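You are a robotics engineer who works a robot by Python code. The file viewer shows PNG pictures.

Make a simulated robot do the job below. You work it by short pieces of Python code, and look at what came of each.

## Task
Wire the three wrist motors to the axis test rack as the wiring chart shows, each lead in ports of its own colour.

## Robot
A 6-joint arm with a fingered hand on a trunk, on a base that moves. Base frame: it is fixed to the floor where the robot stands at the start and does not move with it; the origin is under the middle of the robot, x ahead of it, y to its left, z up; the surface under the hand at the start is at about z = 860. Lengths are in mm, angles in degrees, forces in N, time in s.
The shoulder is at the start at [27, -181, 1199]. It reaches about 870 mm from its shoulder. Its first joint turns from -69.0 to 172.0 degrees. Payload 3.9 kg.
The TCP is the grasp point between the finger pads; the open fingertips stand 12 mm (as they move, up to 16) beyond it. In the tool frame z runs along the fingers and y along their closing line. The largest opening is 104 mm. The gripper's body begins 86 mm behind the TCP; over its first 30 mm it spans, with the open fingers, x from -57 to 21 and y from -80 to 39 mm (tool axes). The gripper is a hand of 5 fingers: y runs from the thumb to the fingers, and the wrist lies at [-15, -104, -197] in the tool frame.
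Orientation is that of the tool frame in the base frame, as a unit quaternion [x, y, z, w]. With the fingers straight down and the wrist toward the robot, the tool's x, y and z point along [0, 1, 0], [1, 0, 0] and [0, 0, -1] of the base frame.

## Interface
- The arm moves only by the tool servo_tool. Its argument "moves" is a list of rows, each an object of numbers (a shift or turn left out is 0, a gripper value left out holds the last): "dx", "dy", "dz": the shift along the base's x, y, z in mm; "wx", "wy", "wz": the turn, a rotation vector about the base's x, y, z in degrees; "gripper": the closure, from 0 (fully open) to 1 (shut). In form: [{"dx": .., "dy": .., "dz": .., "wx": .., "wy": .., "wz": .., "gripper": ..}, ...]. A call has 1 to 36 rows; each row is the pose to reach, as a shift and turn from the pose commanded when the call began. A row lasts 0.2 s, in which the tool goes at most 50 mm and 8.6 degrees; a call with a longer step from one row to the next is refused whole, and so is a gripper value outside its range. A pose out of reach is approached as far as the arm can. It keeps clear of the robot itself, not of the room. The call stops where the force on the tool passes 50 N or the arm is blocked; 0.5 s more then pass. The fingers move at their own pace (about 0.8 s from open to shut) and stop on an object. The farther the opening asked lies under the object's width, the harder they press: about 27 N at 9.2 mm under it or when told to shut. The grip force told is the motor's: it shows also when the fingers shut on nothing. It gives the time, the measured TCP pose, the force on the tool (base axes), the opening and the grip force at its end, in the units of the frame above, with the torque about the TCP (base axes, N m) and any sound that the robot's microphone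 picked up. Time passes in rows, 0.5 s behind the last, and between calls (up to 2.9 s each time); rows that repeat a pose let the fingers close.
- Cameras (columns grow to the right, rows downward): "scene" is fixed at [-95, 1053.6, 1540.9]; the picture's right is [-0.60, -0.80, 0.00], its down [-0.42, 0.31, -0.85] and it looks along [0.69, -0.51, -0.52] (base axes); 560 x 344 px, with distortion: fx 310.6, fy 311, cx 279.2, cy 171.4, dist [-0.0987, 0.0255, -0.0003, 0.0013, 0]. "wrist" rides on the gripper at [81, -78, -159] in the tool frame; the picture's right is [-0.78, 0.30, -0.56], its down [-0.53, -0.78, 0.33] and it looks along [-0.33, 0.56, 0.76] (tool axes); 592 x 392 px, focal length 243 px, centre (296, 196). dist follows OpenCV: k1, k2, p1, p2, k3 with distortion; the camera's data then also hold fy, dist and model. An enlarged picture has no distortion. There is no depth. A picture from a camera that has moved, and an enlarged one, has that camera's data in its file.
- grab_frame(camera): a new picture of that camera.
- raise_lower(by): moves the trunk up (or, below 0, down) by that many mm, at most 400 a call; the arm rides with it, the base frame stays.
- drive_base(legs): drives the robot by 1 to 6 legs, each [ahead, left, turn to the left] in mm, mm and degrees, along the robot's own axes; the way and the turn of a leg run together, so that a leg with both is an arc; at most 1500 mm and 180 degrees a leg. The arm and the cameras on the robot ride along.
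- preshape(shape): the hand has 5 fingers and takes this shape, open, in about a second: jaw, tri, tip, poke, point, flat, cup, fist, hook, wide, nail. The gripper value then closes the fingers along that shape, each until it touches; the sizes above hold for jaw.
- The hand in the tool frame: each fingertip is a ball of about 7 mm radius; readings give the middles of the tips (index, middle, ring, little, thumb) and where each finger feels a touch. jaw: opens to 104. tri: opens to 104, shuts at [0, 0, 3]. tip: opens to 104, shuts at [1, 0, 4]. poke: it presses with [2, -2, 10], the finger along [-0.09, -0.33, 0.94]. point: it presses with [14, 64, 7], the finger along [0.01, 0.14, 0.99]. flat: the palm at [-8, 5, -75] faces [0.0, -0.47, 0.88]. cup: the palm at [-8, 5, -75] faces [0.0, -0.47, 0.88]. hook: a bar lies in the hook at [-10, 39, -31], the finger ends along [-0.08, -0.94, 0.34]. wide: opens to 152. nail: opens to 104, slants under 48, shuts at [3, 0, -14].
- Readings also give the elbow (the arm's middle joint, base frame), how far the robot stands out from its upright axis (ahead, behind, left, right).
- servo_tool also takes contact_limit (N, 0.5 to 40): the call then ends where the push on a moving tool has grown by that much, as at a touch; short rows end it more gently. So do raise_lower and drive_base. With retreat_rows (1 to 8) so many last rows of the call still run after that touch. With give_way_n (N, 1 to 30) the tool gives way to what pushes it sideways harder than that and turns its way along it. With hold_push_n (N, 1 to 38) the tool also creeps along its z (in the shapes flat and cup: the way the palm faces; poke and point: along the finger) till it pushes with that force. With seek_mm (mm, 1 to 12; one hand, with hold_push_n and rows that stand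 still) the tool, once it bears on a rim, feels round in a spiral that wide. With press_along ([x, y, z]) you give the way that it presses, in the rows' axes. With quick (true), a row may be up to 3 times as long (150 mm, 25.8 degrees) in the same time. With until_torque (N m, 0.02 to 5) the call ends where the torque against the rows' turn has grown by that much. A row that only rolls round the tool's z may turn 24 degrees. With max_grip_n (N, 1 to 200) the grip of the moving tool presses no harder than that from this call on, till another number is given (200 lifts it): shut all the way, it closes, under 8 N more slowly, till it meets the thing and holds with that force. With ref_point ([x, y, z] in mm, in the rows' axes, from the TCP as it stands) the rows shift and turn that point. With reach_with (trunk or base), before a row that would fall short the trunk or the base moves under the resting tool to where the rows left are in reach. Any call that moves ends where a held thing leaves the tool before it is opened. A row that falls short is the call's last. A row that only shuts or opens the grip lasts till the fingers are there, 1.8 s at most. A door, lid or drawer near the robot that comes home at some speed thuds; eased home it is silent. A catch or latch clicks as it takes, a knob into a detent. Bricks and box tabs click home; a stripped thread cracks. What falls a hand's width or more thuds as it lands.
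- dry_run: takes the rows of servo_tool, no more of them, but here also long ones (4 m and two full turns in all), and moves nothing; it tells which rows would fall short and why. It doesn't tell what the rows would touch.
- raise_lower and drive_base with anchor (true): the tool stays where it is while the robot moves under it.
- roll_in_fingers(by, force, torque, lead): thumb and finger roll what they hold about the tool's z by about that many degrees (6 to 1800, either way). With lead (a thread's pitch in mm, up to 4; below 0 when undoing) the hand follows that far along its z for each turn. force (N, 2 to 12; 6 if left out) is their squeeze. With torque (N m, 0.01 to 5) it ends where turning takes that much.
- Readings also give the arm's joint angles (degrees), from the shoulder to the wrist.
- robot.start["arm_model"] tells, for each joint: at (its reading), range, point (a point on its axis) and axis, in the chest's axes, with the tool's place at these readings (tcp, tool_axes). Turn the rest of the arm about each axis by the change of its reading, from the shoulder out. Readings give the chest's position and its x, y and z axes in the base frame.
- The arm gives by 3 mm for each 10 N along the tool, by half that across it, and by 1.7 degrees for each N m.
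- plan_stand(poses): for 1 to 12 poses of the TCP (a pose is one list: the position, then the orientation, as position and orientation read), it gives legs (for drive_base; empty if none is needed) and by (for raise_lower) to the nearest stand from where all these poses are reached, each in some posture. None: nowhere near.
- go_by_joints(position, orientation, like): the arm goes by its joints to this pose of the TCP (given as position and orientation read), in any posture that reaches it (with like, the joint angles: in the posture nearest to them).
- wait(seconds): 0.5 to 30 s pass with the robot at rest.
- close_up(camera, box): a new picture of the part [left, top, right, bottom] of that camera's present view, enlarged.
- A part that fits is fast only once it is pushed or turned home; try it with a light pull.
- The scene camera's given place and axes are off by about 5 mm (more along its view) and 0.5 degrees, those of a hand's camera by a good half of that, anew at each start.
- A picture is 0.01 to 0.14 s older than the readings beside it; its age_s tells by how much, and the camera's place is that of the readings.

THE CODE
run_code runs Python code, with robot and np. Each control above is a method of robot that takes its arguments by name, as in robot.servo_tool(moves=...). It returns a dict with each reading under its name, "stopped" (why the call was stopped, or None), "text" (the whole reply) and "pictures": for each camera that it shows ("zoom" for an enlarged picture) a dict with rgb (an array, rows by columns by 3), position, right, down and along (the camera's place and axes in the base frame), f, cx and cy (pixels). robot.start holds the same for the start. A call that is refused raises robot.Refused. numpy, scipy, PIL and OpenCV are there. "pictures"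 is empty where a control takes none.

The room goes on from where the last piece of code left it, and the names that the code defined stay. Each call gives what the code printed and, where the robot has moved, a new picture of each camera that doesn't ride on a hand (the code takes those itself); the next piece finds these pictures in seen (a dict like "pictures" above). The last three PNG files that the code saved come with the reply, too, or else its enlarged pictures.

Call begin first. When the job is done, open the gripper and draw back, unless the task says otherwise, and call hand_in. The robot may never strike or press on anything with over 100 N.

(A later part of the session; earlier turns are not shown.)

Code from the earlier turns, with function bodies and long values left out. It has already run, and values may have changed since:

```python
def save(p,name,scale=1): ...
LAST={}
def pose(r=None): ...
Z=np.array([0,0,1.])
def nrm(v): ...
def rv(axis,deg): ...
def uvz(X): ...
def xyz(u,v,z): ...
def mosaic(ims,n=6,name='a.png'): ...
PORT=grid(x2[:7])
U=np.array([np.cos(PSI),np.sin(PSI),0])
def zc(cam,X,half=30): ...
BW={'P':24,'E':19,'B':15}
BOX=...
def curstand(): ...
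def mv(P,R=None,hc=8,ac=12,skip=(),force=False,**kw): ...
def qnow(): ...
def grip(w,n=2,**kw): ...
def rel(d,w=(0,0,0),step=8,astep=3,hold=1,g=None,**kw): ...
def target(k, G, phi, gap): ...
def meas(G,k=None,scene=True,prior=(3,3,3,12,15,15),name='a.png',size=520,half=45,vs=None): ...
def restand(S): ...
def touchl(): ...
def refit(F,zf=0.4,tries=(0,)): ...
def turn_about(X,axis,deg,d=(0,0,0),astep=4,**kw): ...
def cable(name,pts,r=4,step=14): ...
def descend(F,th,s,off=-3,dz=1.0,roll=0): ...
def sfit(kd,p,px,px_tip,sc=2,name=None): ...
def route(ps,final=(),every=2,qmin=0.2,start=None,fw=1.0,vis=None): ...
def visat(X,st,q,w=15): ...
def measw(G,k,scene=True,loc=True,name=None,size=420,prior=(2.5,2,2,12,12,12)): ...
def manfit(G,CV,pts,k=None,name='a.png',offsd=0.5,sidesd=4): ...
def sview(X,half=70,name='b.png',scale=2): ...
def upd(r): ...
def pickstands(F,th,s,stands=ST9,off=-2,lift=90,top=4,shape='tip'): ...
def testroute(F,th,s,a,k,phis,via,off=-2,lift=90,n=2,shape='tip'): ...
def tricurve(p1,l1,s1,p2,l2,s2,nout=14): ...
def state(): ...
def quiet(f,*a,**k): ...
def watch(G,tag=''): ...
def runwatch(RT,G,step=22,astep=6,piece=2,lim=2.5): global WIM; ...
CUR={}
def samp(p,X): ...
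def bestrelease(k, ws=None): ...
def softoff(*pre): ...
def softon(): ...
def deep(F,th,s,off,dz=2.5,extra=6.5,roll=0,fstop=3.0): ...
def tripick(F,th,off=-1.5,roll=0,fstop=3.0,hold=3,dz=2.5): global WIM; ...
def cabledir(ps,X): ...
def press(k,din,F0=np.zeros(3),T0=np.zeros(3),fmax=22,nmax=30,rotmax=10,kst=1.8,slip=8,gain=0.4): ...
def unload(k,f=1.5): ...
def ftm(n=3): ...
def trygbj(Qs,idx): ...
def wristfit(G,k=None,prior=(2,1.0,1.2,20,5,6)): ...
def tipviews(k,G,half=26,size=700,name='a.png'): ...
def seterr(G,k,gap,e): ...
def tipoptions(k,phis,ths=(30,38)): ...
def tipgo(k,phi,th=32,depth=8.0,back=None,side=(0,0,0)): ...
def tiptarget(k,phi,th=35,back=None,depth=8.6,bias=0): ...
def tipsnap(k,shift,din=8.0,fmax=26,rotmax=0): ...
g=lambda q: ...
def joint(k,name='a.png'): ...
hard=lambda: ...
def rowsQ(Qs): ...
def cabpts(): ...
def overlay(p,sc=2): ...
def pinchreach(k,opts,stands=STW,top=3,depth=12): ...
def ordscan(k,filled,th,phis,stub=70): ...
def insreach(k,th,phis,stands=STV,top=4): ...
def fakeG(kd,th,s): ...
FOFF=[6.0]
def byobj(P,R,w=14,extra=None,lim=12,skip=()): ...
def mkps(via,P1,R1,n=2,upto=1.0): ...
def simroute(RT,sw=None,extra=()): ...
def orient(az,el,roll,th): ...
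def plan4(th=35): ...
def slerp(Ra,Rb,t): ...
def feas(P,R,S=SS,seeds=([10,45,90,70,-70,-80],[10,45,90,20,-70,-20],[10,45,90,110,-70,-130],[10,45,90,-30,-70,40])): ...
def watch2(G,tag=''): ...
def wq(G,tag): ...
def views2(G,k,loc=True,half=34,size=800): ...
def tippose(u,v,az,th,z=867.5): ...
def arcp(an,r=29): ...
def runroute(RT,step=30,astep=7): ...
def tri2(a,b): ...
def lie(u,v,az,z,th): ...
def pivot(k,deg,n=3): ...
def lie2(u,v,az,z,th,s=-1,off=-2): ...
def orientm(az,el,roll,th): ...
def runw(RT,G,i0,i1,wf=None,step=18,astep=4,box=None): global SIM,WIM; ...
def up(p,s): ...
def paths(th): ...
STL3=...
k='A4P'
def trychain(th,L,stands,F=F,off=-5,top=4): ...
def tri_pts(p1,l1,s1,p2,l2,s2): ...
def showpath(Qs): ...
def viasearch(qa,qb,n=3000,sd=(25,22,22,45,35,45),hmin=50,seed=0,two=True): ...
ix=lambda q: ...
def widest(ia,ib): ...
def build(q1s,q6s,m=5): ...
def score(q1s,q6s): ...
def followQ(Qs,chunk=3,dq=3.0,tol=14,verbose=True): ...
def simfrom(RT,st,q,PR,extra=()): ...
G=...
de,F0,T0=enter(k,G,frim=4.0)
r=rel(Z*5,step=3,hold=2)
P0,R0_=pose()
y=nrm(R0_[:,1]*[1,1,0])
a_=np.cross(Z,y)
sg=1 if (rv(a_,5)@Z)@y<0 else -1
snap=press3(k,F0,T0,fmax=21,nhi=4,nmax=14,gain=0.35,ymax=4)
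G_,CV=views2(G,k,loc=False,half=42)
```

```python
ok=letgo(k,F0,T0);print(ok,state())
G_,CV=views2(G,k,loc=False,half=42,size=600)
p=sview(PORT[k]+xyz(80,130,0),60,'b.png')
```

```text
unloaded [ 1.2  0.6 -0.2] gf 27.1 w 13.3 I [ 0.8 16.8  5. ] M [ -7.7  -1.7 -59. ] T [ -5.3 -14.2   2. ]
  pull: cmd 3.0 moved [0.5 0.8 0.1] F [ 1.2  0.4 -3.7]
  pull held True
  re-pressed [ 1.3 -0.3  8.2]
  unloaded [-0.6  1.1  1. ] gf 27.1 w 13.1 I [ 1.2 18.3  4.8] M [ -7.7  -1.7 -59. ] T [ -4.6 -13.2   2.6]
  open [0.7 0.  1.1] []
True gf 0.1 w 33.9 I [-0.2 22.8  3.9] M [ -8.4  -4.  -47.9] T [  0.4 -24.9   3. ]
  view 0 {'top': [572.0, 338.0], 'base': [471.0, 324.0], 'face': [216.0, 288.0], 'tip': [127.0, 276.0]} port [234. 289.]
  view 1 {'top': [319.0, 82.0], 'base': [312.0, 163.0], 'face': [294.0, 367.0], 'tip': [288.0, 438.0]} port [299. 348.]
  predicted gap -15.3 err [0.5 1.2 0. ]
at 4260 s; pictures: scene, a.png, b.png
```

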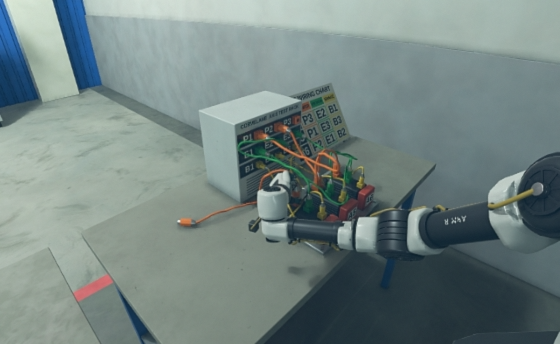

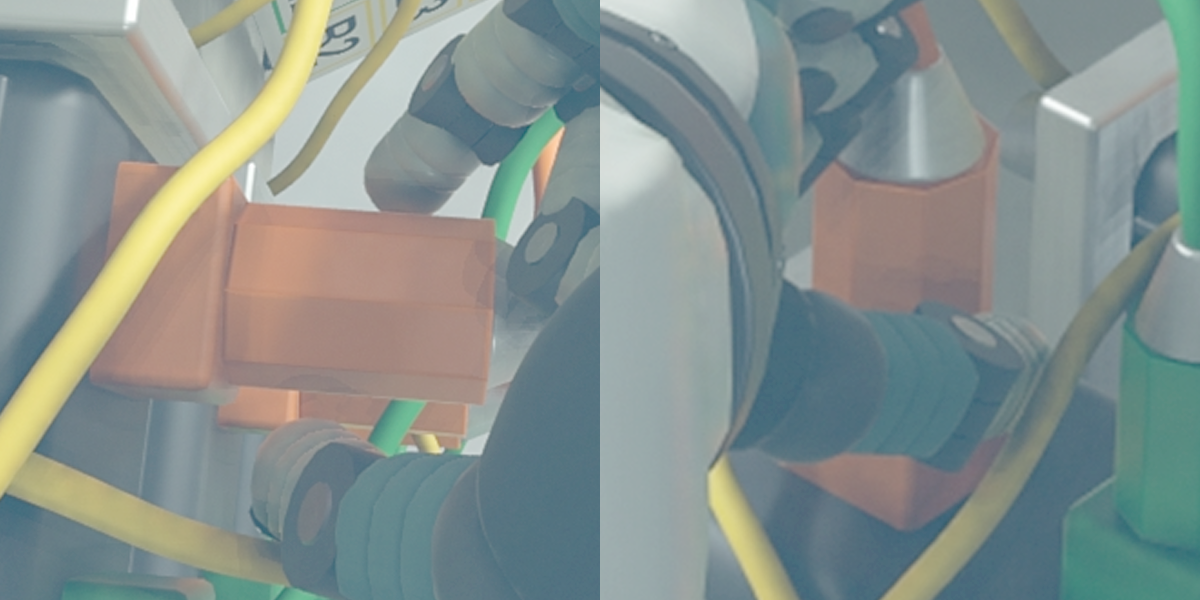

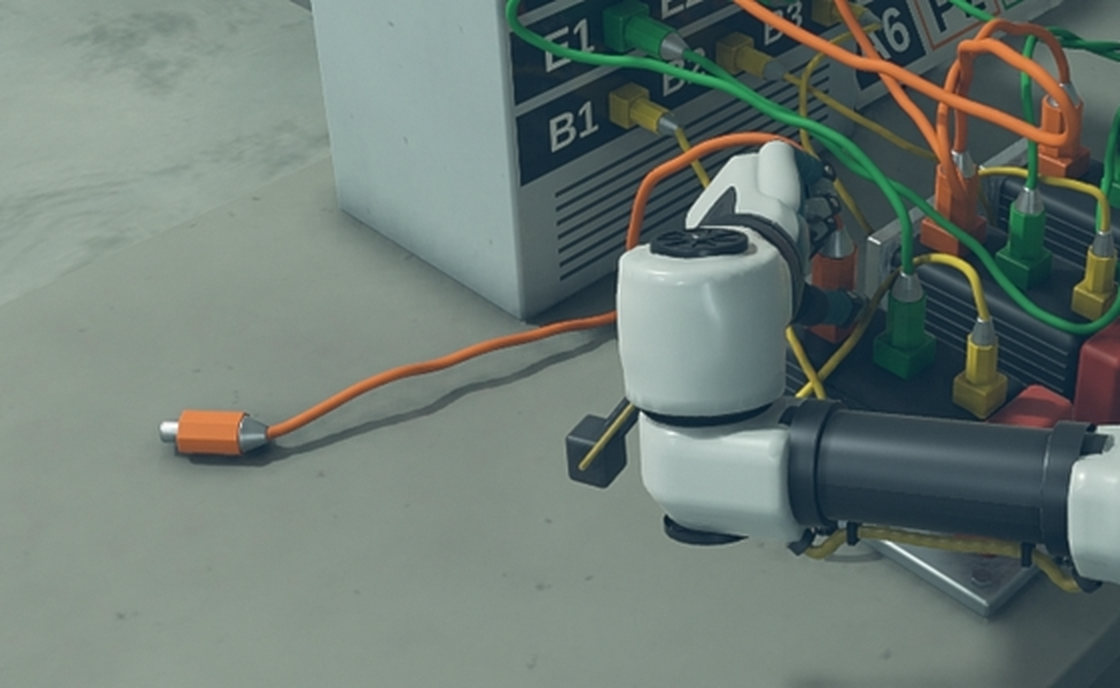

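```python
P0,R0_=pose();a_=nrm(R0_[:,2]*[1,1,0])
r=rel(-a_*12+Z*7+U*2,step=4,hold=2,contact_limit=3);print(r['stopped'],uvz(LAST['force']),touchl())
r=rel(-a_*20+Z*7,step=5,hold=2,contact_limit=3);print(r['stopped'],uvz(LAST['force']),touchl())
r=rel(xyz(-30,35,10),step=8,hold=2,contact_limit=3);print(r['stopped'],uvz(LAST['force']),touchl())
r=rel(xyz(-45,35,15),step=8,hold=2,contact_limit=3);print(r['stopped'],uvz(LAST['force']),touchl(),uvz(pose()[0]),qnow())
softon()
p=sview(PORT[k]+xyz(80,130,0),60,'b.png');pw=robot.grab_frame(camera='wrist')['pictures']['wrist'];save(pw,'a.png',2)
```

```text
None [-0.   0.4  0.1] []
None [-0.7  0.   1. ] []
None [ 0.9 -0.1  0.2] []
None [ 0.9  0.9 -0.2] [] [ 539.2  519.6 1015.7] [ 12.9  30.2  79.7 -41.2 -99.   32.3]
at 4269 s; pictures: scene, b.png, a.png
```

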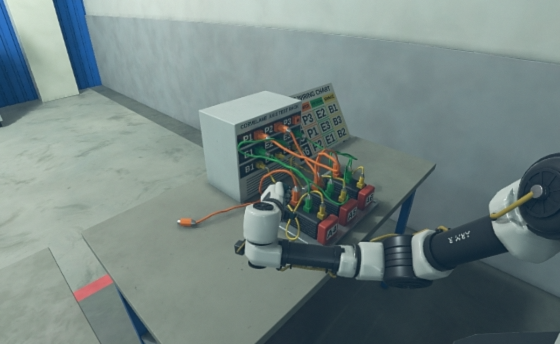

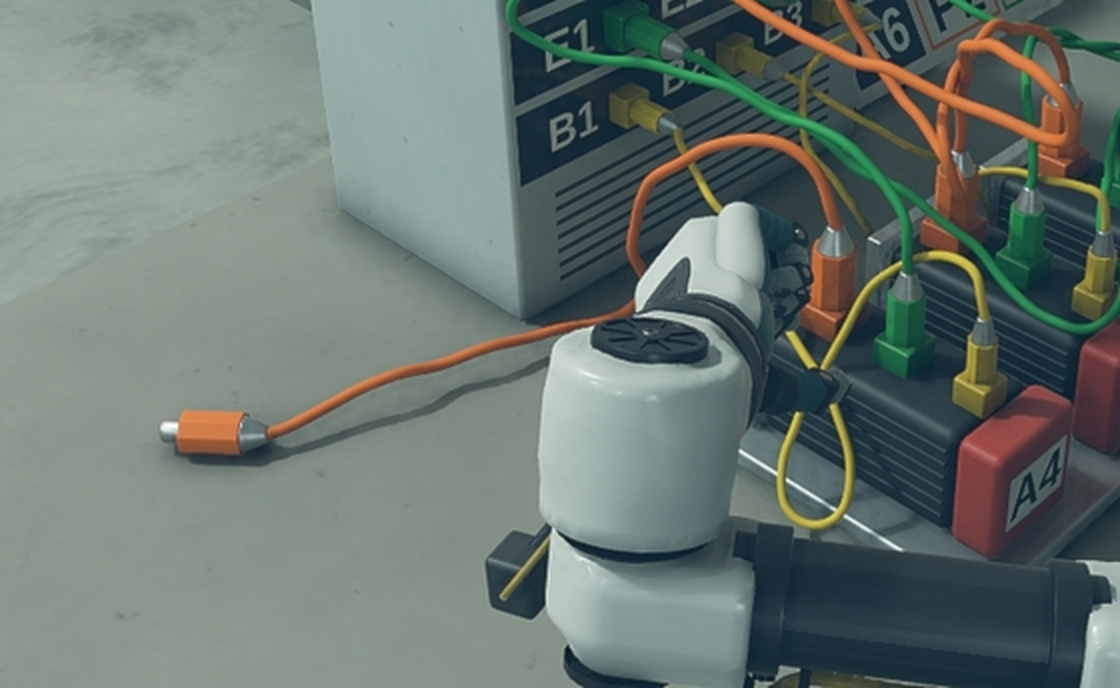

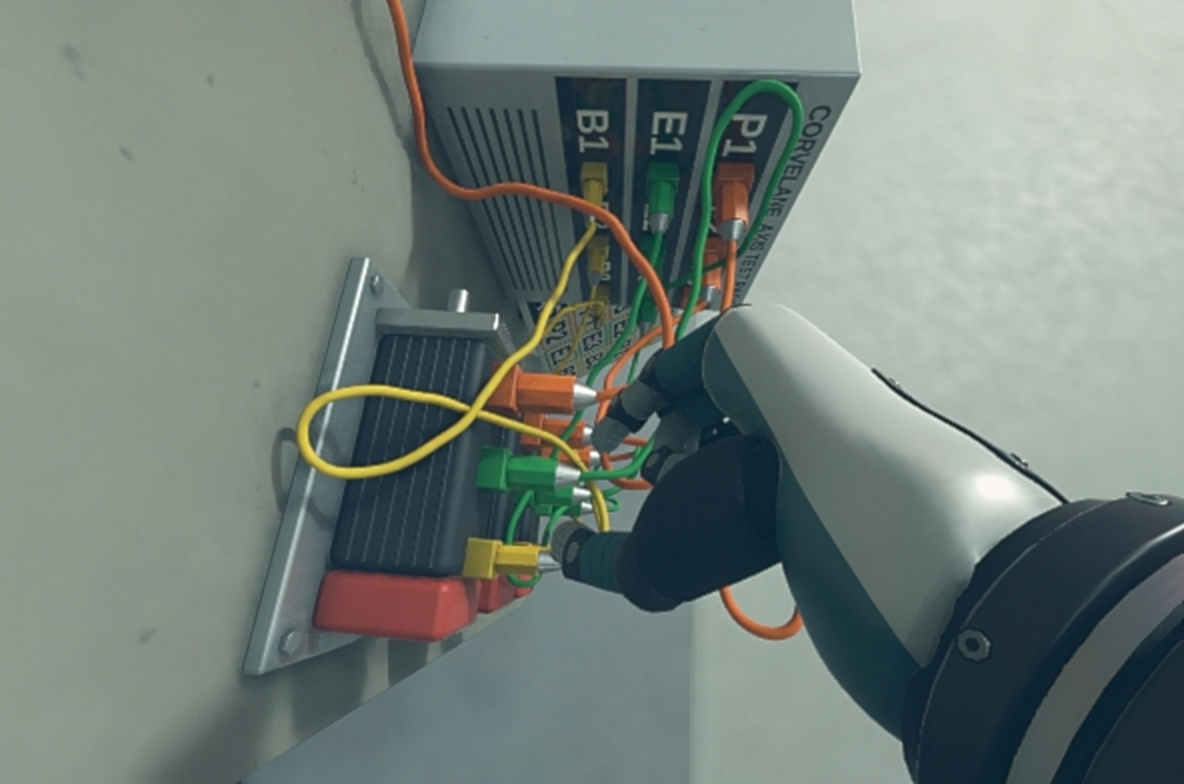

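```python
l1=[(836,228),(825,180),(795,150),(750,138),(700,150),(650,178),(635,225),(635,270),(635,305),(600,322),(520,338),(440,362),(380,378),(320,405),(270,433)]
l2=[(598,396),(640,388),(668,350),(660,300),(635,255),(605,215),(560,197),(510,187),(470,195),(440,178),(420,130),(415,80),(405,40),(393,0)]
pts=tricurve(p,l1[:13],2,pw,l2,2,nout=14);print(pts.astype(int).tolist())
F=sfit('P',p,(215,432),(165,432),name='c.png')
cable('A4P',pts.tolist()+[uvz(F['c']-F['R'][:,0]*35).tolist()],r=6)
k='P3';FOFF[0]=5
for phi in (0,20,40,60,80): print(phi,{a_:b_[0] for a_,b_ in byobj(*target(k,fakeG('P',35,1),phi,-13),w=17,skip=(k,),lim=30).items()})
for th in (30,38):
    A,P,R=pickstands(F,th,1,stands=[s for s in STL3 if s[1]>=640],off=-4,lift=120,top=4)
```

```text
miss 5.9 len 565
[[600, 427, 1013], [620, 428, 1046], [657, 438, 1052], [689, 443, 1033], [717, 456, 1008], [715, 471, 970], [718, 469, 943], [721, 467, 924], [747, 443, 899], [758, 461, 889], [768, 499, 895], [786, 533, 893], [791, 575, 899], [781, 612, 918]]
plug [861.3 677.8 872.3] (38.9, -0.8) off [0. 0. 0.] cost 7
0 {'rack': 28.0}
20 {'rack': 28.0}
40 {'rack': 28.0}
60 {'rack': 28.0, 'plugE3': 26.7}
80 {'rack': 28.0, 'E3': 29.5, 'CA5E': 28.8, 'plugE3': 18.4}
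th 30 s 1 (-14.8, 'Lo1b2', 8) 69
    (20.0, 725.0, 42.0, 1270.0) 0.98 [37.0, 27.0, 48.0, -14.0, -55.0, 98.0]
    (20.0, 800.0, 42.0, 1270.0) 0.98 [29.0, 35.0, 53.0, -4.0, -53.0, 96.0]
    (50.0, 760.0, 42.0, 1305.0) 0.98 [26.0, 29.0, 55.0, -11.0, -54.0, 101.0]
    (50.0, 760.0, 42.0, 1270.0) 0.98 [25.0, 32.0, 63.0, -8.0, -60.0, 99.0]
th 38 s 1 (-18.9, 'CA4P_23', 42) 56
    (20.0, 725.0, 42.0, 1270.0) 0.79 [31.0, 28.0, 53.0, -14.0, -49.0, 106.0]
    (-40.0, 725.0, 42.0, 1200.0) 0.79 [48.0, 31.0, 42.0, -11.0, -49.0, 96.0]
    (20.0, 800.0, 42.0, 1270.0) 0.79 [23.0, 37.0, 57.0, -4.0, -46.0, 104.0]
    (50.0, 760.0, 42.0, 1305.0) 0.79 [20.0, 30.0, 58.0, -13.0, -46.0, 110.0]
at 4269 s; pictures: c.png
```

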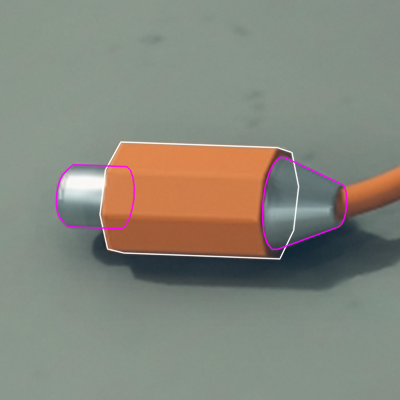

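```python
for k_ in [k_ for k_ in BOX if k_.startswith('Lo1')]: BOX.pop(k_)
cable('A4P',[(608,417,1005),(615,422,1040),(657,438,1052),(689,445,1033),(715,460,1000),(718,470,940),(740,480,895),(770,540,885),(800,610,880),(832,655,872)],r=6)
th0=35;OFF=-4
A,P,R=pickstands(F,th0,1,stands=[s for s in STL3 if s[1]>=640 and s[3]>=1270],off=OFF,lift=120,top=6);print(byobj(P,R,w=33,lim=30,skip=('table',)))
a=[x for x in A if x['qs'][0][4]<0][0];print(a['st'])
via=[(760,610,1090),(690,500,1185),(680,370,1205),(690,240,1185)]
softoff('A4P');out=testroute(F,th0,1,a,k,(0,20,45,70),via,off=OFF,lift=120);softon()
```

```text
th 35 s 1 (-8.5, 'CA4P_19', 32) 37
    (20.0, 725.0, 42.0, 1270.0) 1.17 [33.0, 28.0, 51.0, -14.0, -51.0, 103.0]
    (20.0, 800.0, 42.0, 1270.0) 1.36 [25.0, 36.0, 56.0, -4.0, -49.0, 101.0]
    (50.0, 760.0, 42.0, 1305.0) 1.41 [22.0, 30.0, 57.0, -12.0, -49.0, 107.0]
    (50.0, 760.0, 42.0, 1270.0) 1.63 [21.0, 33.0, 66.0, -8.0, -56.0, 105.0]
    (80.0, 800.0, 42.0, 1340.0) 1.56 [12.0, 33.0, 61.0, -11.0, -46.0, 112.0]
    (80.0, 725.0, 42.0, 1270.0) 1.07 [19.0, 29.0, 73.0, -12.0, -61.0, 107.0]
{'CA4P': (-8.5, 'CA4P_19', 32)}
(20.0, 725.0, 42.0, 1270.0)
phi 0 (28.0, 'rack', 0) turn 39 route 1.01 path 0.70 final 0.92 [(0, [-40.0, 725.0, 42.0, 1270.0]), (2, [-40.0, 725.0, 15.0, 1340.0]), (8, [-40.0, 650.0, 30.0, 1340.0]), (10, [-40.0, 425.0, 42.0, 1340.0])] [ 36.  45.  61. -11. -87. 119.]
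     seen False
phi 20 (28.0, 'rack', 0) turn 44 route 1.23 path 0.70 final 1.24 [(0, [-40.0, 725.0, 42.0, 1270.0]), (2, [-40.0, 725.0, 15.0, 1340.0]), (8, [20.0, 650.0, 15.0, 1340.0]), (10, [20.0, 500.0, 15.0, 1340.0])] [ 55.  21.  53.  -8. -82. 107.]
     seen True
phi 45 (27.6, 'plugE3', 0) turn 59 route 1.23 path 0.58 final 1.09 [(0, [-40.0, 725.0, 42.0, 1270.0]), (2, [-40.0, 650.0, 15.0, 1340.0]), (8, [80.0, 575.0, 15.0, 1340.0])] [ 42.  43.  68.  37. -88. 112.]
     seen True
phi 70 (19.0, 'plugE3', 2) turn 79 route 1.26 path 0.62 final 1.23 [(0, [-40.0, 725.0, 42.0, 1270.0]), (2, [-40.0, 650.0, 15.0, 1340.0]), (8, [80.0, 500.0, 15.0, 1340.0])] [ 39.  45.  70.  62. -84. 123.]
     seen True
at 4269 s; pictures: none, as the robot has not moved
```

```python
a=[x for x in A if tuple(x['st'])==(50.,760.,42.,1305.) and x['qs'][0][4]<0][0]
r=mv(pose()[0]+xyz(-10,60,90),step=25,hc=8);print(r['stopped'],qnow())
grip(BW['P']+14,max_grip_n=200)
travel(a['st'],P+Z*110,R,a['qs'][0])
softoff('A4P');mv(P+Z*(BW['P']+7),R,hc=1,ac=5,step=20,skip=('table',));upd(robot.wait(seconds=0.5))
F2=refit(F);pw=robot.grab_frame(camera='wrist')['pictures']['wrist'];ps_=zc('scene',F['c']+Z*20,22);mosaic(F2['ims']+[pw['rgb'],ps_['rgb']],name='a.png');print(qnow(),uvz(LAST['force']))
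```

```text
None [  23.7   24.7   86.   -50.7 -107.    17.5]
stand [  48.4  761.5   42.2 1343.4]
path n 19 bad 0 hand 167 arm 137 self 123 sv 0.29 uvz [ 725.  597. 1262.] [ 856.  674. 1310.] q [ 49.  41.  82.   1. -95.  83.]
at [  48.  761.   42. 1306.] [ 22.6  37.   75.2  -2.7 -66.5 100.3]
refit [865.4 676.2 872.3] (40.2, 0.3) d [ 2.2 -3.9  0.  -0.1 -0.3  1.3] cost 3
[ 21.8  32.   63.4  -9.3 -54.7 104.7] [0.4 0.2 0.6]
at 4290 s; pictures: scene, a.png
```

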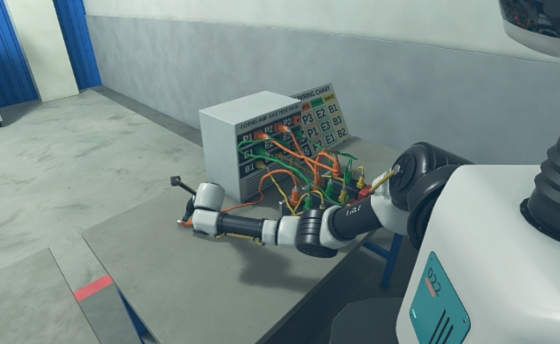

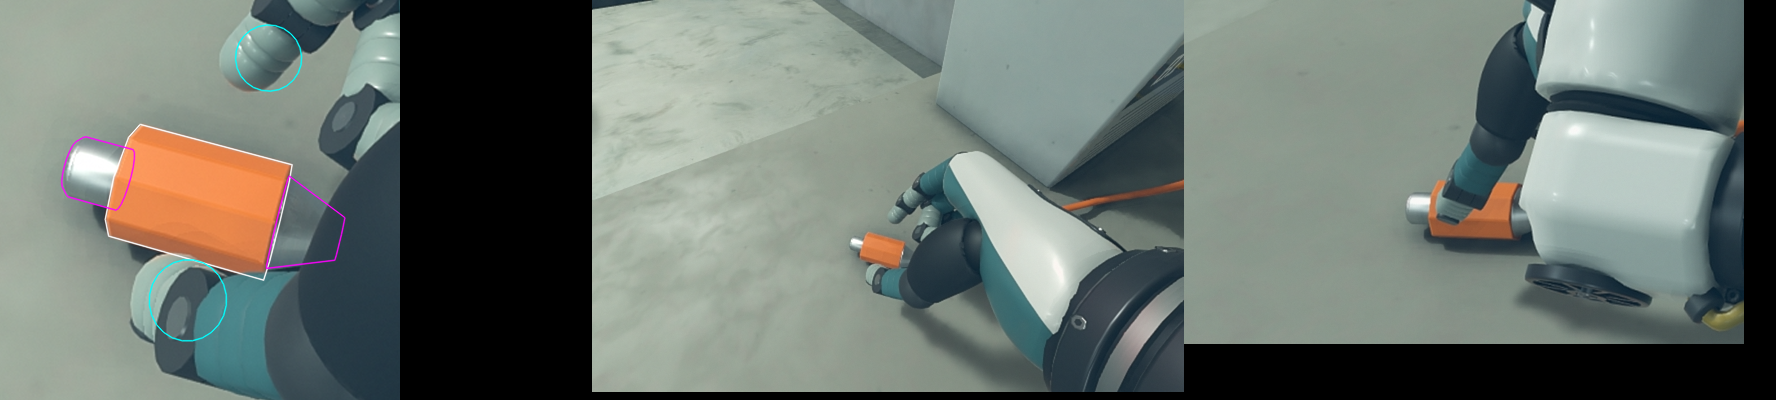

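```python
grip(BW['P']+9,3)
descend(F2,th0,1,off=OFF,dz=-1.0)
upd(robot.servo_tool(moves=[{'gripper':1}]*4,max_grip_n=27));upd(robot.wait(seconds=1.0));print(state(),touchl(),uvz(LAST['force']));rel([0,0,7],hold=2,step=5)
G=meas(F2,None,scene=True,size=500);WIM=[];G=watch(G,'pick');CUR['G']=G;print(state(),touchl())
```

```text
down: z 876.3 (aim 873.9) left 0.0 F [-0.1  0.1  0.2] 
gf 27.2 w 16.4 I [ 1.4 15.3  4.3] M [ -7.4  -3.  -58.1] T [ -0.1 -17.2   1.9] ['touch: [[-0.2, 12.7, 4.0], -, -, -, [0.6, -12.8, 3.3]]'] [ 1.  -0.3 -0.1]
in hand c [ 1.  -0.5  4.8] theta 35.1 side -1.5 | sd [0.2 0.3 0.7 1.6 0.7 0.4] cost 30
  pick ct [ 1.5 -0.9  3.7] th 35 side -2 beyond [-0.5  0.6] gf 27 F [-0.2 -0.7 -0.2] cost 4
gf 26.7 w 16.4 I [ 1.4 15.3  4.3] M [ -7.4  -3.  -58.1] T [ -0.1 -17.2   1.9] ['touch: [[0.0, 12.1, 4.1], -, -, -, [-0.4, -11.1, 3.8]]']
at 4300 s; pictures: scene, a.png
```

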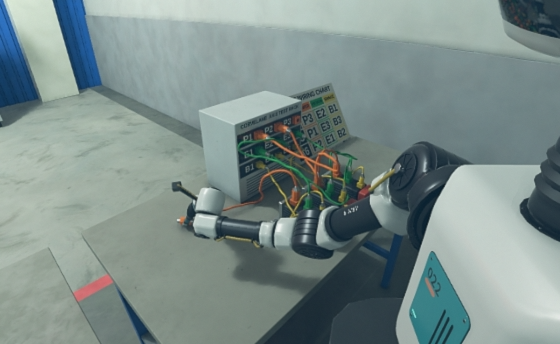

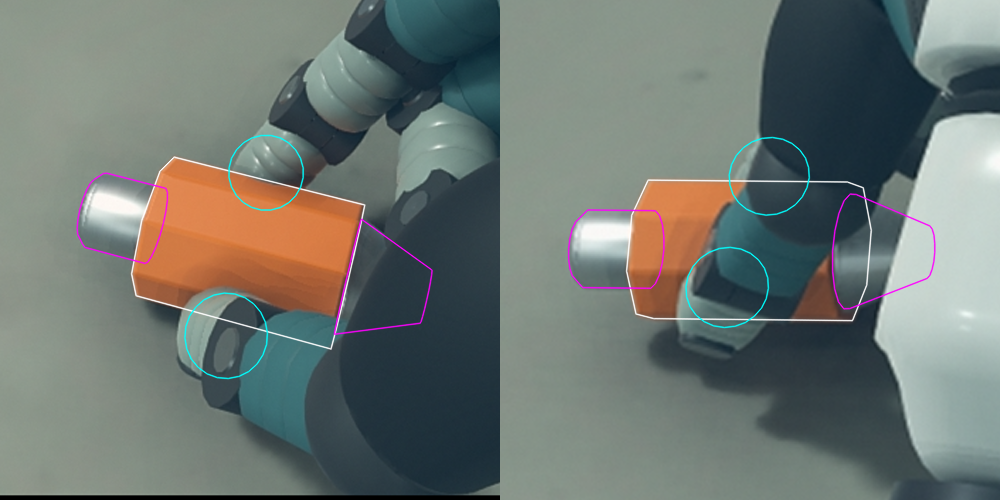

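```python
via=[(850,680,990),(810,660,1120),(740,600,1250),(670,480,1330),(660,340,1325),(690,230,1255),(715,180,1165)]
RR={}
for phi in (20,45):
    P1,R1=target(k,G,phi,45);ps=mkps(via,P1,R1,n=1,upto=0.85);ex=[target(k,G,phi,-16)]
    RR[phi]=route(ps,ex,every=1,vis=1,qmin=0.3)
    if RR[phi]: simroute(RR[phi],extra=ex);print(visat(PORT[k]-U*15,RR[phi]['st'],RR[phi]['q']))
```

```text
route 0.92 path 0.58 final 1.08 [(2, [-40.0, 800.0, 30.0, 1340.0]), (3, [-110.0, 800.0, 30.0, 1340.0]), (5, [-40.0, 575.0, 0.0, 1340.0]), (6, [20.0, 575.0, 0.0, 1340.0]), (8, [20.0, 500.0, 15.0, 1340.0])] [ 57.  21.  49. -10. -81. 108.]
 p0 arm (98.2, 'table', 15) sv 0.30 mg 35 self 72 [ 23.  36.  77.  -2. -71. 105.]
 p1 arm (57.5, 'CA5P_8', 6) sv 0.23 mg 19 self 101 [ 24.  48.  97.   9. -96. 111.]
sw2 arm (74.6, 'CA5P_8', 6) sv 0.26 mg 20 self 101 [ 55.  24.  51. -12. -70.  91.]
 p2 arm (166.5, 'CA4X_2', 19) sv 0.26 mg 16 self 119 [ 55.  33.  77.  -4. -99.  91.]
sw3 arm (174.5, 'CA5P_8', 6) sv 0.22 mg 17 self 146 [ 71.  28.  46. -12. -82.  88.]
 p3 arm (205.8, 'CA5P_8', 6) sv 0.22 mg 15 self 150 [  70.   43.   62.   -2. -100.   86.]
 p4 arm (203.4, 'CA5P_8', 7) sv 0.12 mg 15 self 175 [ 82.  52.  40.  -2. -89.  80.]
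sw5 arm (162.6, 'CA5P_8', 6) sv 0.15 mg 13 self 99 [  77.   -6.   56.  -24. -102.   94.]
 p5 arm (149.0, 'CA5P_7', 9) sv 0.20 mg 13 self 99 [ 78.   5.  39. -17. -88.  99.]
sw6 arm (91.9, 'CA5P_8', 7) sv 0.22 mg 12 self 105 [  66.    6.   67.  -16. -103.   95.]
 p6 arm (75.4, 'CA5P_8', 9) sv 0.30 mg 12 self 105 [ 62.  11.  56. -11. -88.  98.]
 p7 arm (54.1, 'CA5P_8', 9) sv 0.25 mg 26 self 104 [ 60.  11.  48. -11. -79. 100.]
sw8 arm (53.0, 'CA5P_8', 9) sv 0.27 mg 21 self 70 [ 43.  24.  75.  -5. -94. 110.]
 p8 arm (60.4, 'CA5P_5', 9) sv 0.25 mg 21 self 70 [ 57.  21.  49. -10. -81. 108.]
True
route 0.60 path 0.40 final 1.12 [(1, [20.0, 725.0, 42.0, 1340.0]), (2, [-40.0, 800.0, 30.0, 1340.0]), (3, [-110.0, 800.0, 30.0, 1270.0]), (4, [-110.0, 575.0, 15.0, 1340.0]), (5, [-40.0, 425.0, 0.0, 1340.0]), (7, [20.0, 425.0, 15.0, 1340.0])] [ 57.  22.  55.  13. -87. 117.]
 p0 arm (98.1, 'CA5P_8', 6) sv 0.30 mg 35 self 72 [ 22.  38.  78.   2. -71. 105.]
sw1 arm (100.9, 'CA5P_8', 6) sv 0.31 mg 37 self 72 [ 33.  29.  59.  -7. -62. 103.]
 p1 arm (75.7, 'CA5P_8', 6) sv 0.31 mg 26 self 72 [ 31.  39.  86.   7. -89. 109.]
sw2 arm (87.0, 'CA5P_8', 6) sv 0.25 mg 27 self 106 [ 56.  26.  51.  -3. -71.  91.]
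 p2 arm (152.5, 'CA5P_8', 6) sv 0.25 mg 14 self 131 [  55.   37.   77.   11. -101.   98.]
sw3 arm (158.7, 'CA5P_8', 6) sv 0.14 mg 13 self 158 [ 87.  30.  35.  -5. -86.  87.]
 p3 arm (218.7, 'CA5P_8', 6) sv 0.14 mg 13 self 158 [  96.   41.   41.   -1. -102.   85.]
sw4 arm (193.9, 'CA5P_8', 6) sv 0.16 mg 11 self 114 [ 85.   3.  41. -11. -95. 106.]
 p4 arm (203.0, 'CA5P_8', 7) sv 0.20 mg 15 self 114 [  84.   18.   45.    1. -100.  104.]
sw5 arm (186.3, 'CA5P_8', 7) sv 0.21 mg 8 self 90 [  80.  -15.   54.  -12. -106.  114.]
 p5 arm (178.5, 'CA5P_8', 7) sv 0.24 mg 8 self 90 [ 76.  -2.  48.  -0. -99. 116.]
 p6 arm (177.3, 'CA5P_8', 9) sv 0.14 mg 11 self 103 [ 75.   3.  33.   4. -83. 112.]
sw7 arm (147.0, 'CA6B_21', 5) sv 0.19 mg 8 self 94 [  47.   26.   86.   20. -107.  125.]
 p7 arm (126.8, 'CE1_29', 9) sv 0.34 mg 8 self 76 [ 43.  26.  80.  20. -98. 124.]
 p8 arm (104.5, 'rack', 19) sv 0.25 mg 17 self 76 [ 57.  22.  55.  13. -87. 117.]
True
at 4300 s; pictures: none, as the robot has not moved
```

```python
RT=RR[20];G=runw(RT,G,0,4,wf=wq,step=22,astep=6,box=[130,30,390,250]);G=watch(G,'top');print(curstand(),qnow())
```

```text
follow: hand 9 arm 96 self 72 sv 0.30 mg 35
   0 gf 27.2 w 16.4 I [ 1.4 15.3  4.3] M [ -7.4  -3.  -58.1] T [ -0.1 -17.2   1.9] ['touch: [[0.0, 12.3, 3.8], -, -, -, [-0.3, -12.6, 3.3]]'] [-0.3 -0.  -0.4]
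follow: hand 80 arm 63 self 99 sv 0.24 mg 18
   1 gf 27.1 w 16.3 I [ 1.4 15.3  4.3] M [ -7.4  -3.  -58.1] T [  0.7 -17.7   2.9] ['touch: [[1.2, 11.4, 4.3], -, -, -, [1.2, -12.0, 3.2]]'] [-0.3  0.3 -1. ]
follow: hand 84 arm 165 self 121 sv 0.27 mg 16
   2 gf 27.3 w 16.4 I [ 1.4 15.3  4.3] M [ -7.4  -3.  -58.1] T [  1.3 -16.8   1.4] ['touch: [[1.3, 11.5, 4.4], -, -, -, [1.4, -11.6, 1.8]]'] [-0.2  0.3 -0.4]
follow: hand 151 arm 206 self 149 sv 0.23 mg 15
   3 gf 27.2 w 16.2 I [ 1.4 15.3  4.3] M [ -7.4  -3.  -58.1] T [ -0.6 -17.5   2. ] ['touch: [[0.0, 12.1, 3.9], -, -, -, [-0.1, -11.6, 1.8]]'] [ 0.  -1.   0.7]
  top ct [ 2.1 -1.1  3.3] th 32 side -3 beyond [-1.3 -0.4] gf 27 F [ 0.  -1.   0.7] cost 16
(np.float64(-108.34569510731724), np.float64(801.5927833705293), np.float64(29.691306257963067), 1336.6) [  71.4   42.1   62.4   -2.5 -100.9   85.4]
at 4320 s; pictures: scene, c.png, b.png
```

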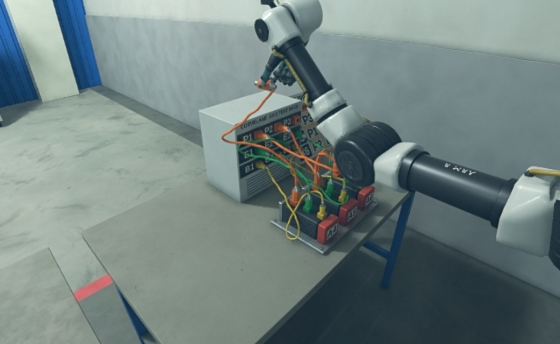

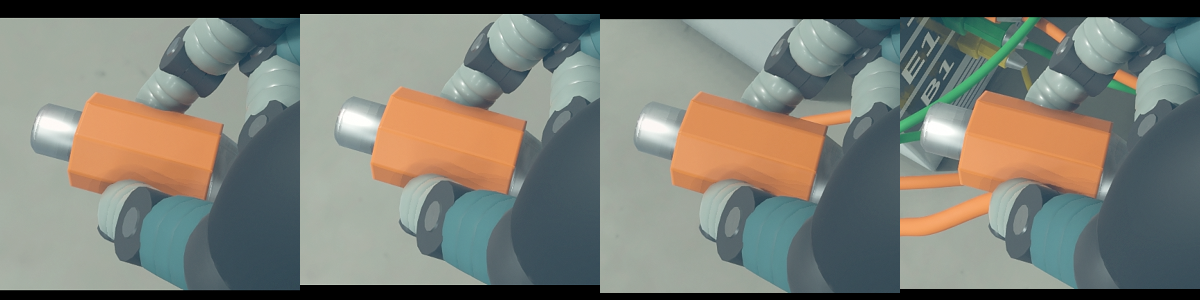

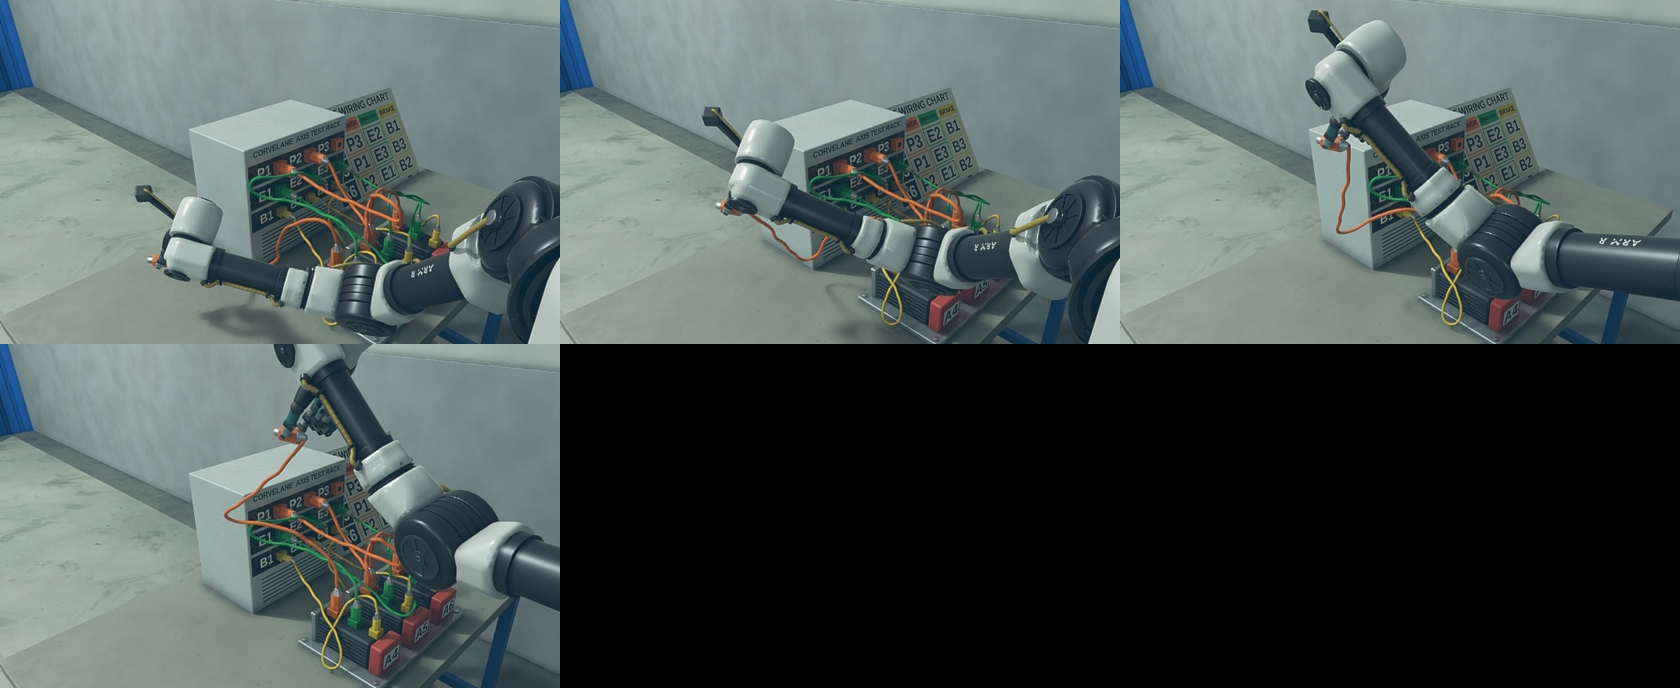

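```python
via=[(655,400,1335),(660,310,1315),(685,230,1255),(712,180,1170)]
RR={}
for phi in (35,50):
    P1,R1=target(k,G,phi,45);ps=mkps(via,P1,R1,n=1,upto=1.0);ex=[target(k,G,phi,-16)]
    RR[phi]=route(ps,ex,every=1,vis=1,qmin=0.3)
    if RR[phi]: simroute(RR[phi],extra=ex);print(visat(PORT[k]-U*15,RR[phi]['st'],RR[phi]['q']))
```

```text
route 0.91 path 0.54 final 1.09 [(0, [-40.0, 725.0, 0.0, 1340.0]), (2, [-40.0, 575.0, 0.0, 1340.0]), (3, [-40.0, 575.0, 15.0, 1340.0]), (4, [20.0, 500.0, 0.0, 1340.0]), (5, [80.0, 500.0, 0.0, 1340.0])] [ 61.   8.  49.  -0. -87. 105.]
sw0 arm (199.2, 'CA5P_8', 6) sv 0.25 mg 14 self 102 [ 77.  -4.  56. -21. -98.  87.]
 p0 arm (192.8, 'CA5P_8', 6) sv 0.30 mg 15 self 102 [  79.    5.   55.  -13. -100.   85.]
 p1 arm (192.8, 'CA5P_8', 6) sv 0.18 mg 15 self 116 [ 85.  15.  40.  -6. -92.  84.]
sw2 arm (165.8, 'CA5P_8', 7) sv 0.20 mg 12 self 106 [  78.   -0.   56.  -15. -103.   93.]
 p2 arm (160.8, 'CA5P_8', 8) sv 0.19 mg 12 self 106 [ 80.   8.  39.  -7. -91.  95.]
sw3 arm (116.1, 'CA5P_8', 5) sv 0.20 mg 11 self 122 [  66.   28.   64.    3. -104.   98.]
 p3 arm (116.1, 'CA5P_8', 5) sv 0.18 mg 11 self 147 [ 67.  32.  44.   8. -88.  98.]
sw4 arm (111.9, 'CA5P_8', 5) sv 0.19 mg 18 self 102 [ 62.   8.  60.  -3. -97. 102.]
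 p4 arm (101.9, 'CA5P_8', 9) sv 0.25 mg 18 self 101 [ 61.   8.  50.  -0. -88. 105.]
sw5 arm (87.2, 'CA5P_9', 5) sv 0.27 mg 15 self 60 [  49.   10.   75.    2. -100.  106.]
 p5 arm (72.3, 'CA5P_8', 5) sv 0.25 mg 15 self 60 [ 61.   8.  49.  -0. -87. 105.]
True
route 0.84 path 0.49 final 1.05 [(0, [-110.0, 575.0, 15.0, 1340.0]), (2, [-40.0, 500.0, 0.0, 1340.0]), (3, [-40.0, 200.0, 15.0, 1340.0]), (5, [20.0, 275.0, 15.0, 1340.0])] [ 60.   7.  53.   7. -89. 125.]
sw0 arm (195.0, 'CA5P_8', 6) sv 0.20 mg 14 self 108 [ 84.  -2.  38. -28. -92. 101.]
 p0 arm (202.7, 'CA5P_8', 7) sv 0.20 mg 16 self 108 [ 82.   7.  48. -18. -99.  97.]
 p1 arm (195.1, 'CA5P_8', 7) sv 0.20 mg 16 self 120 [ 83.  18.  44.  -6. -98.  97.]
sw2 arm (169.9, 'CA5P_8', 7) sv 0.22 mg 10 self 98 [  78.   -7.   56.  -15. -105.  100.]
 p2 arm (165.7, 'CA5P_8', 7) sv 0.22 mg 10 self 98 [ 78.   4.  46.  -1. -97. 102.]
sw3 arm (167.1, 'CA5P_8', 8) sv 0.25 mg 10 self 88 [  73.  -11.   54.  -18. -103.  124.]
 p3 arm (198.9, 'CA5P_8', 9) sv 0.30 mg 12 self 88 [ 65.  -3.  55.  -6. -96. 127.]
 p4 arm (145.8, 'CA6P_12', 19) sv 0.24 mg 19 self 88 [ 63.  -0.  47.   0. -86. 130.]
sw5 arm (122.5, 'CE1_29', 9) sv 0.26 mg 14 self 52 [  47.    7.   78.    7. -101.  128.]
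 p5 arm (98.9, 'rack', 19) sv 0.26 mg 14 self 52 [ 60.   7.  53.   7. -89. 125.]
True
at 4320 s; pictures: none, as the robot has not moved
```

```python
phi=50;RT=RR[50];G=runw(RT,G,0,4,wf=wq,step=18,astep=5,box=[190,50,390,220]);G=watch(G,'r');print(curstand(),qnow())
```

```text
follow: hand 186 arm 205 self 108 sv 0.21 mg 16
   0 gf 27.0 w 16.2 I [ 1.4 15.3  4.3] M [ -7.4  -3.  -58.1] T [  0.9 -17.3   1.8] ['touch: [[1.4, 12.5, 3.7], -, -, -, [1.7, -11.5, 2.0]]'] [-0.4 -0.   0.3]
follow: hand 181 arm 197 self 120 sv 0.19 mg 16
   1 gf 27.1 w 16.2 I [ 1.4 15.3  4.3] M [ -7.4  -3.  -58.1] T [ -0.4 -16.9   1.6] ['touch: [[0.6, 12.4, 4.2], -, -, -, [-0.5, -11.6, 2.3]]'] [-0.5  0.4 -0.3]
follow: hand 130 arm 168 self 99 sv 0.21 mg 9
   2 gf 26.9 w 16.3 I [ 1.4 15.3  4.3] M [ -7.4  -3.  -58.1] T [ -0.4 -16.9   1.6] ['touch: [[1.6, 12.1, 4.0], -, -, -, [-0.5, -11.7, 2.3]]'] [-0.4  0.2  0.4]
follow: hand 71 arm 197 self 89 sv 0.29 mg 11
   3 gf 26.5 w 16.3 I [ 1.4 15.3  4.3] M [ -7.4  -3.  -58.1] T [ -0.4 -16.9   1.6] ['touch: [[0.7, 12.1, 3.8], -, -, -, [0.3, -11.7, 1.6]]'] [ 0.1 -0.9 -0.8]
  r ct [ 1.8 -0.8  4.5] th 33 side -2 beyond [-0.   1.3] gf 26 F [ 0.1 -0.9 -0.8] cost 5
(np.float64(-40.022040048737864), np.float64(200.36530715255378), np.float64(15.191306257963067), 1337.1) [ 65.3  -2.7  55.6  -5.8 -96.7 126.6]
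at 4352 s; pictures: scene, c.png, b.png
```

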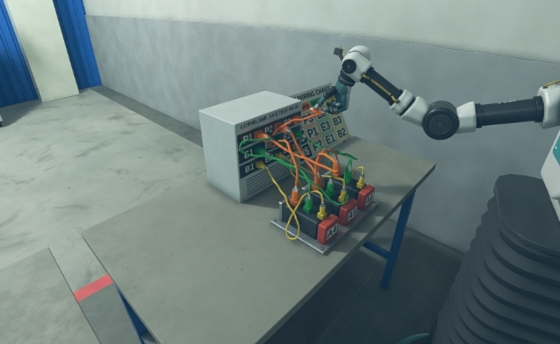

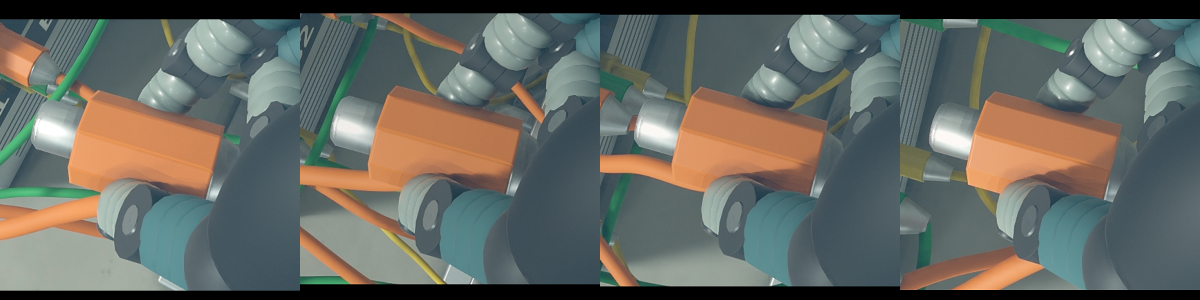

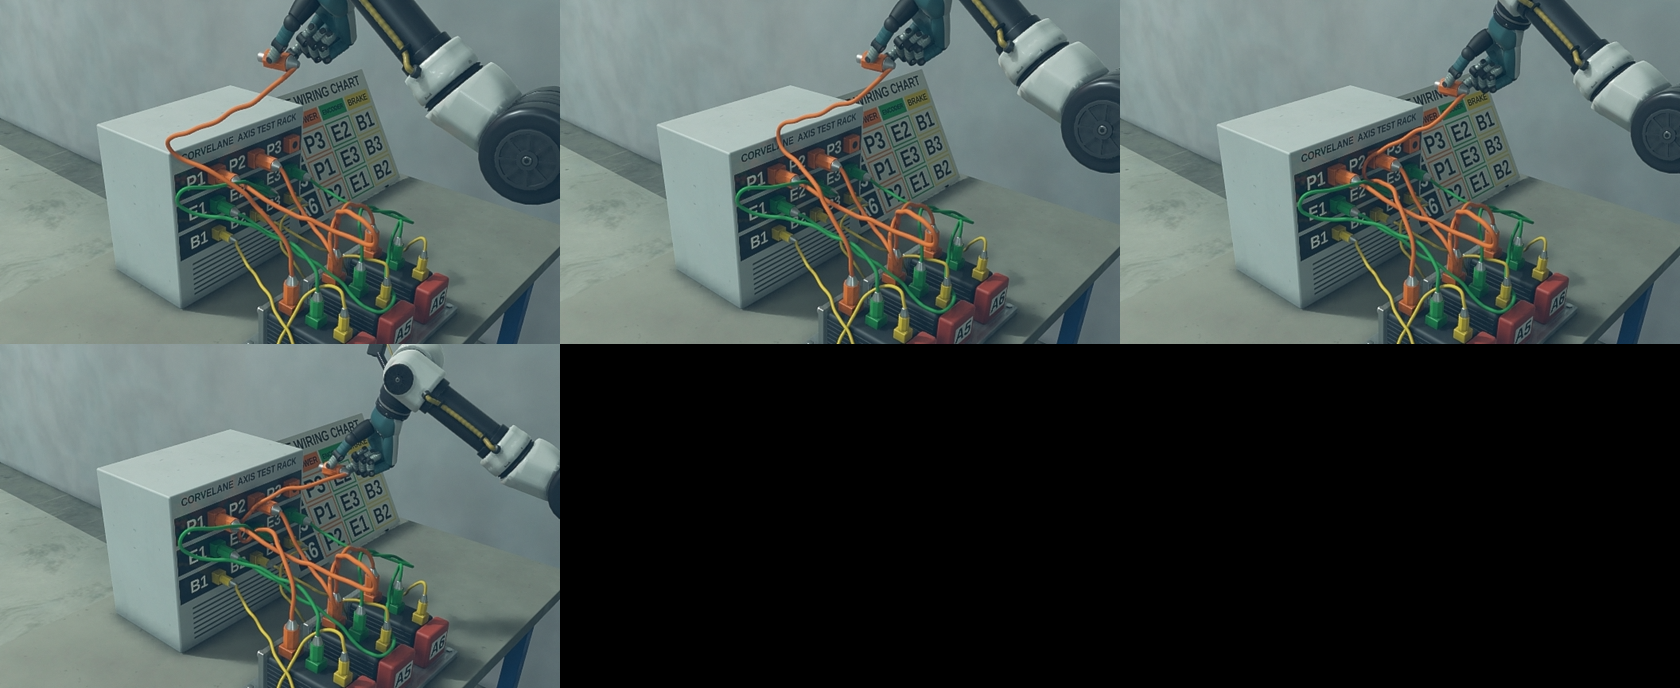

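```python
G=runw(RT,G,4,5,wf=wq,step=12,astep=4);quiet(restand,dict(RT['sw'])[5]);print(curstand(),qnow(),uvz(LAST['force']))
G=measw(G,k,True,name='c.png',size=600,prior=(3,2,3,12,15,15))
p=sview(xyz(770,270,1100),35,'a.png')
```

```text
follow: hand 39 arm 146 self 89 sv 0.24 mg 18
   4 gf 27.9 w 16.3 I [ 1.4 15.3  4.3] M [ -7.4  -3.  -58.1] T [ -0.4 -16.9   1.6] ['touch: [[1.1, 11.8, 3.5], -, -, -, [0.0, -12.1, 2.2]]'] [-0.  -0.2  0.2]
(np.float64(19.03665612673257), np.float64(269.8988990779928), np.float64(14.991306257963068), 1337.1) [  47.7    6.8   78.5    7.  -101.8  128.7] [-0.9 -0.4 -0.1]
  loc ['P3'] tcp shift [-1.8  2.6  0.4] sd [0.8 0.6 1.5] rms 0.01
in hand c [ 1.7 -0.9  4.5] theta 34.2 side -1.8 | sd [0.1 0.3 0.7 2.5 0.4 0.3] cost 85
  tip-port uvz [-48.4   2.3  -4.3] axis [100.   1.  -3.] tilt 2.0
    off [-0.   0.9 -1.2]
at 4357 s; pictures: scene, c.png, a.png
```

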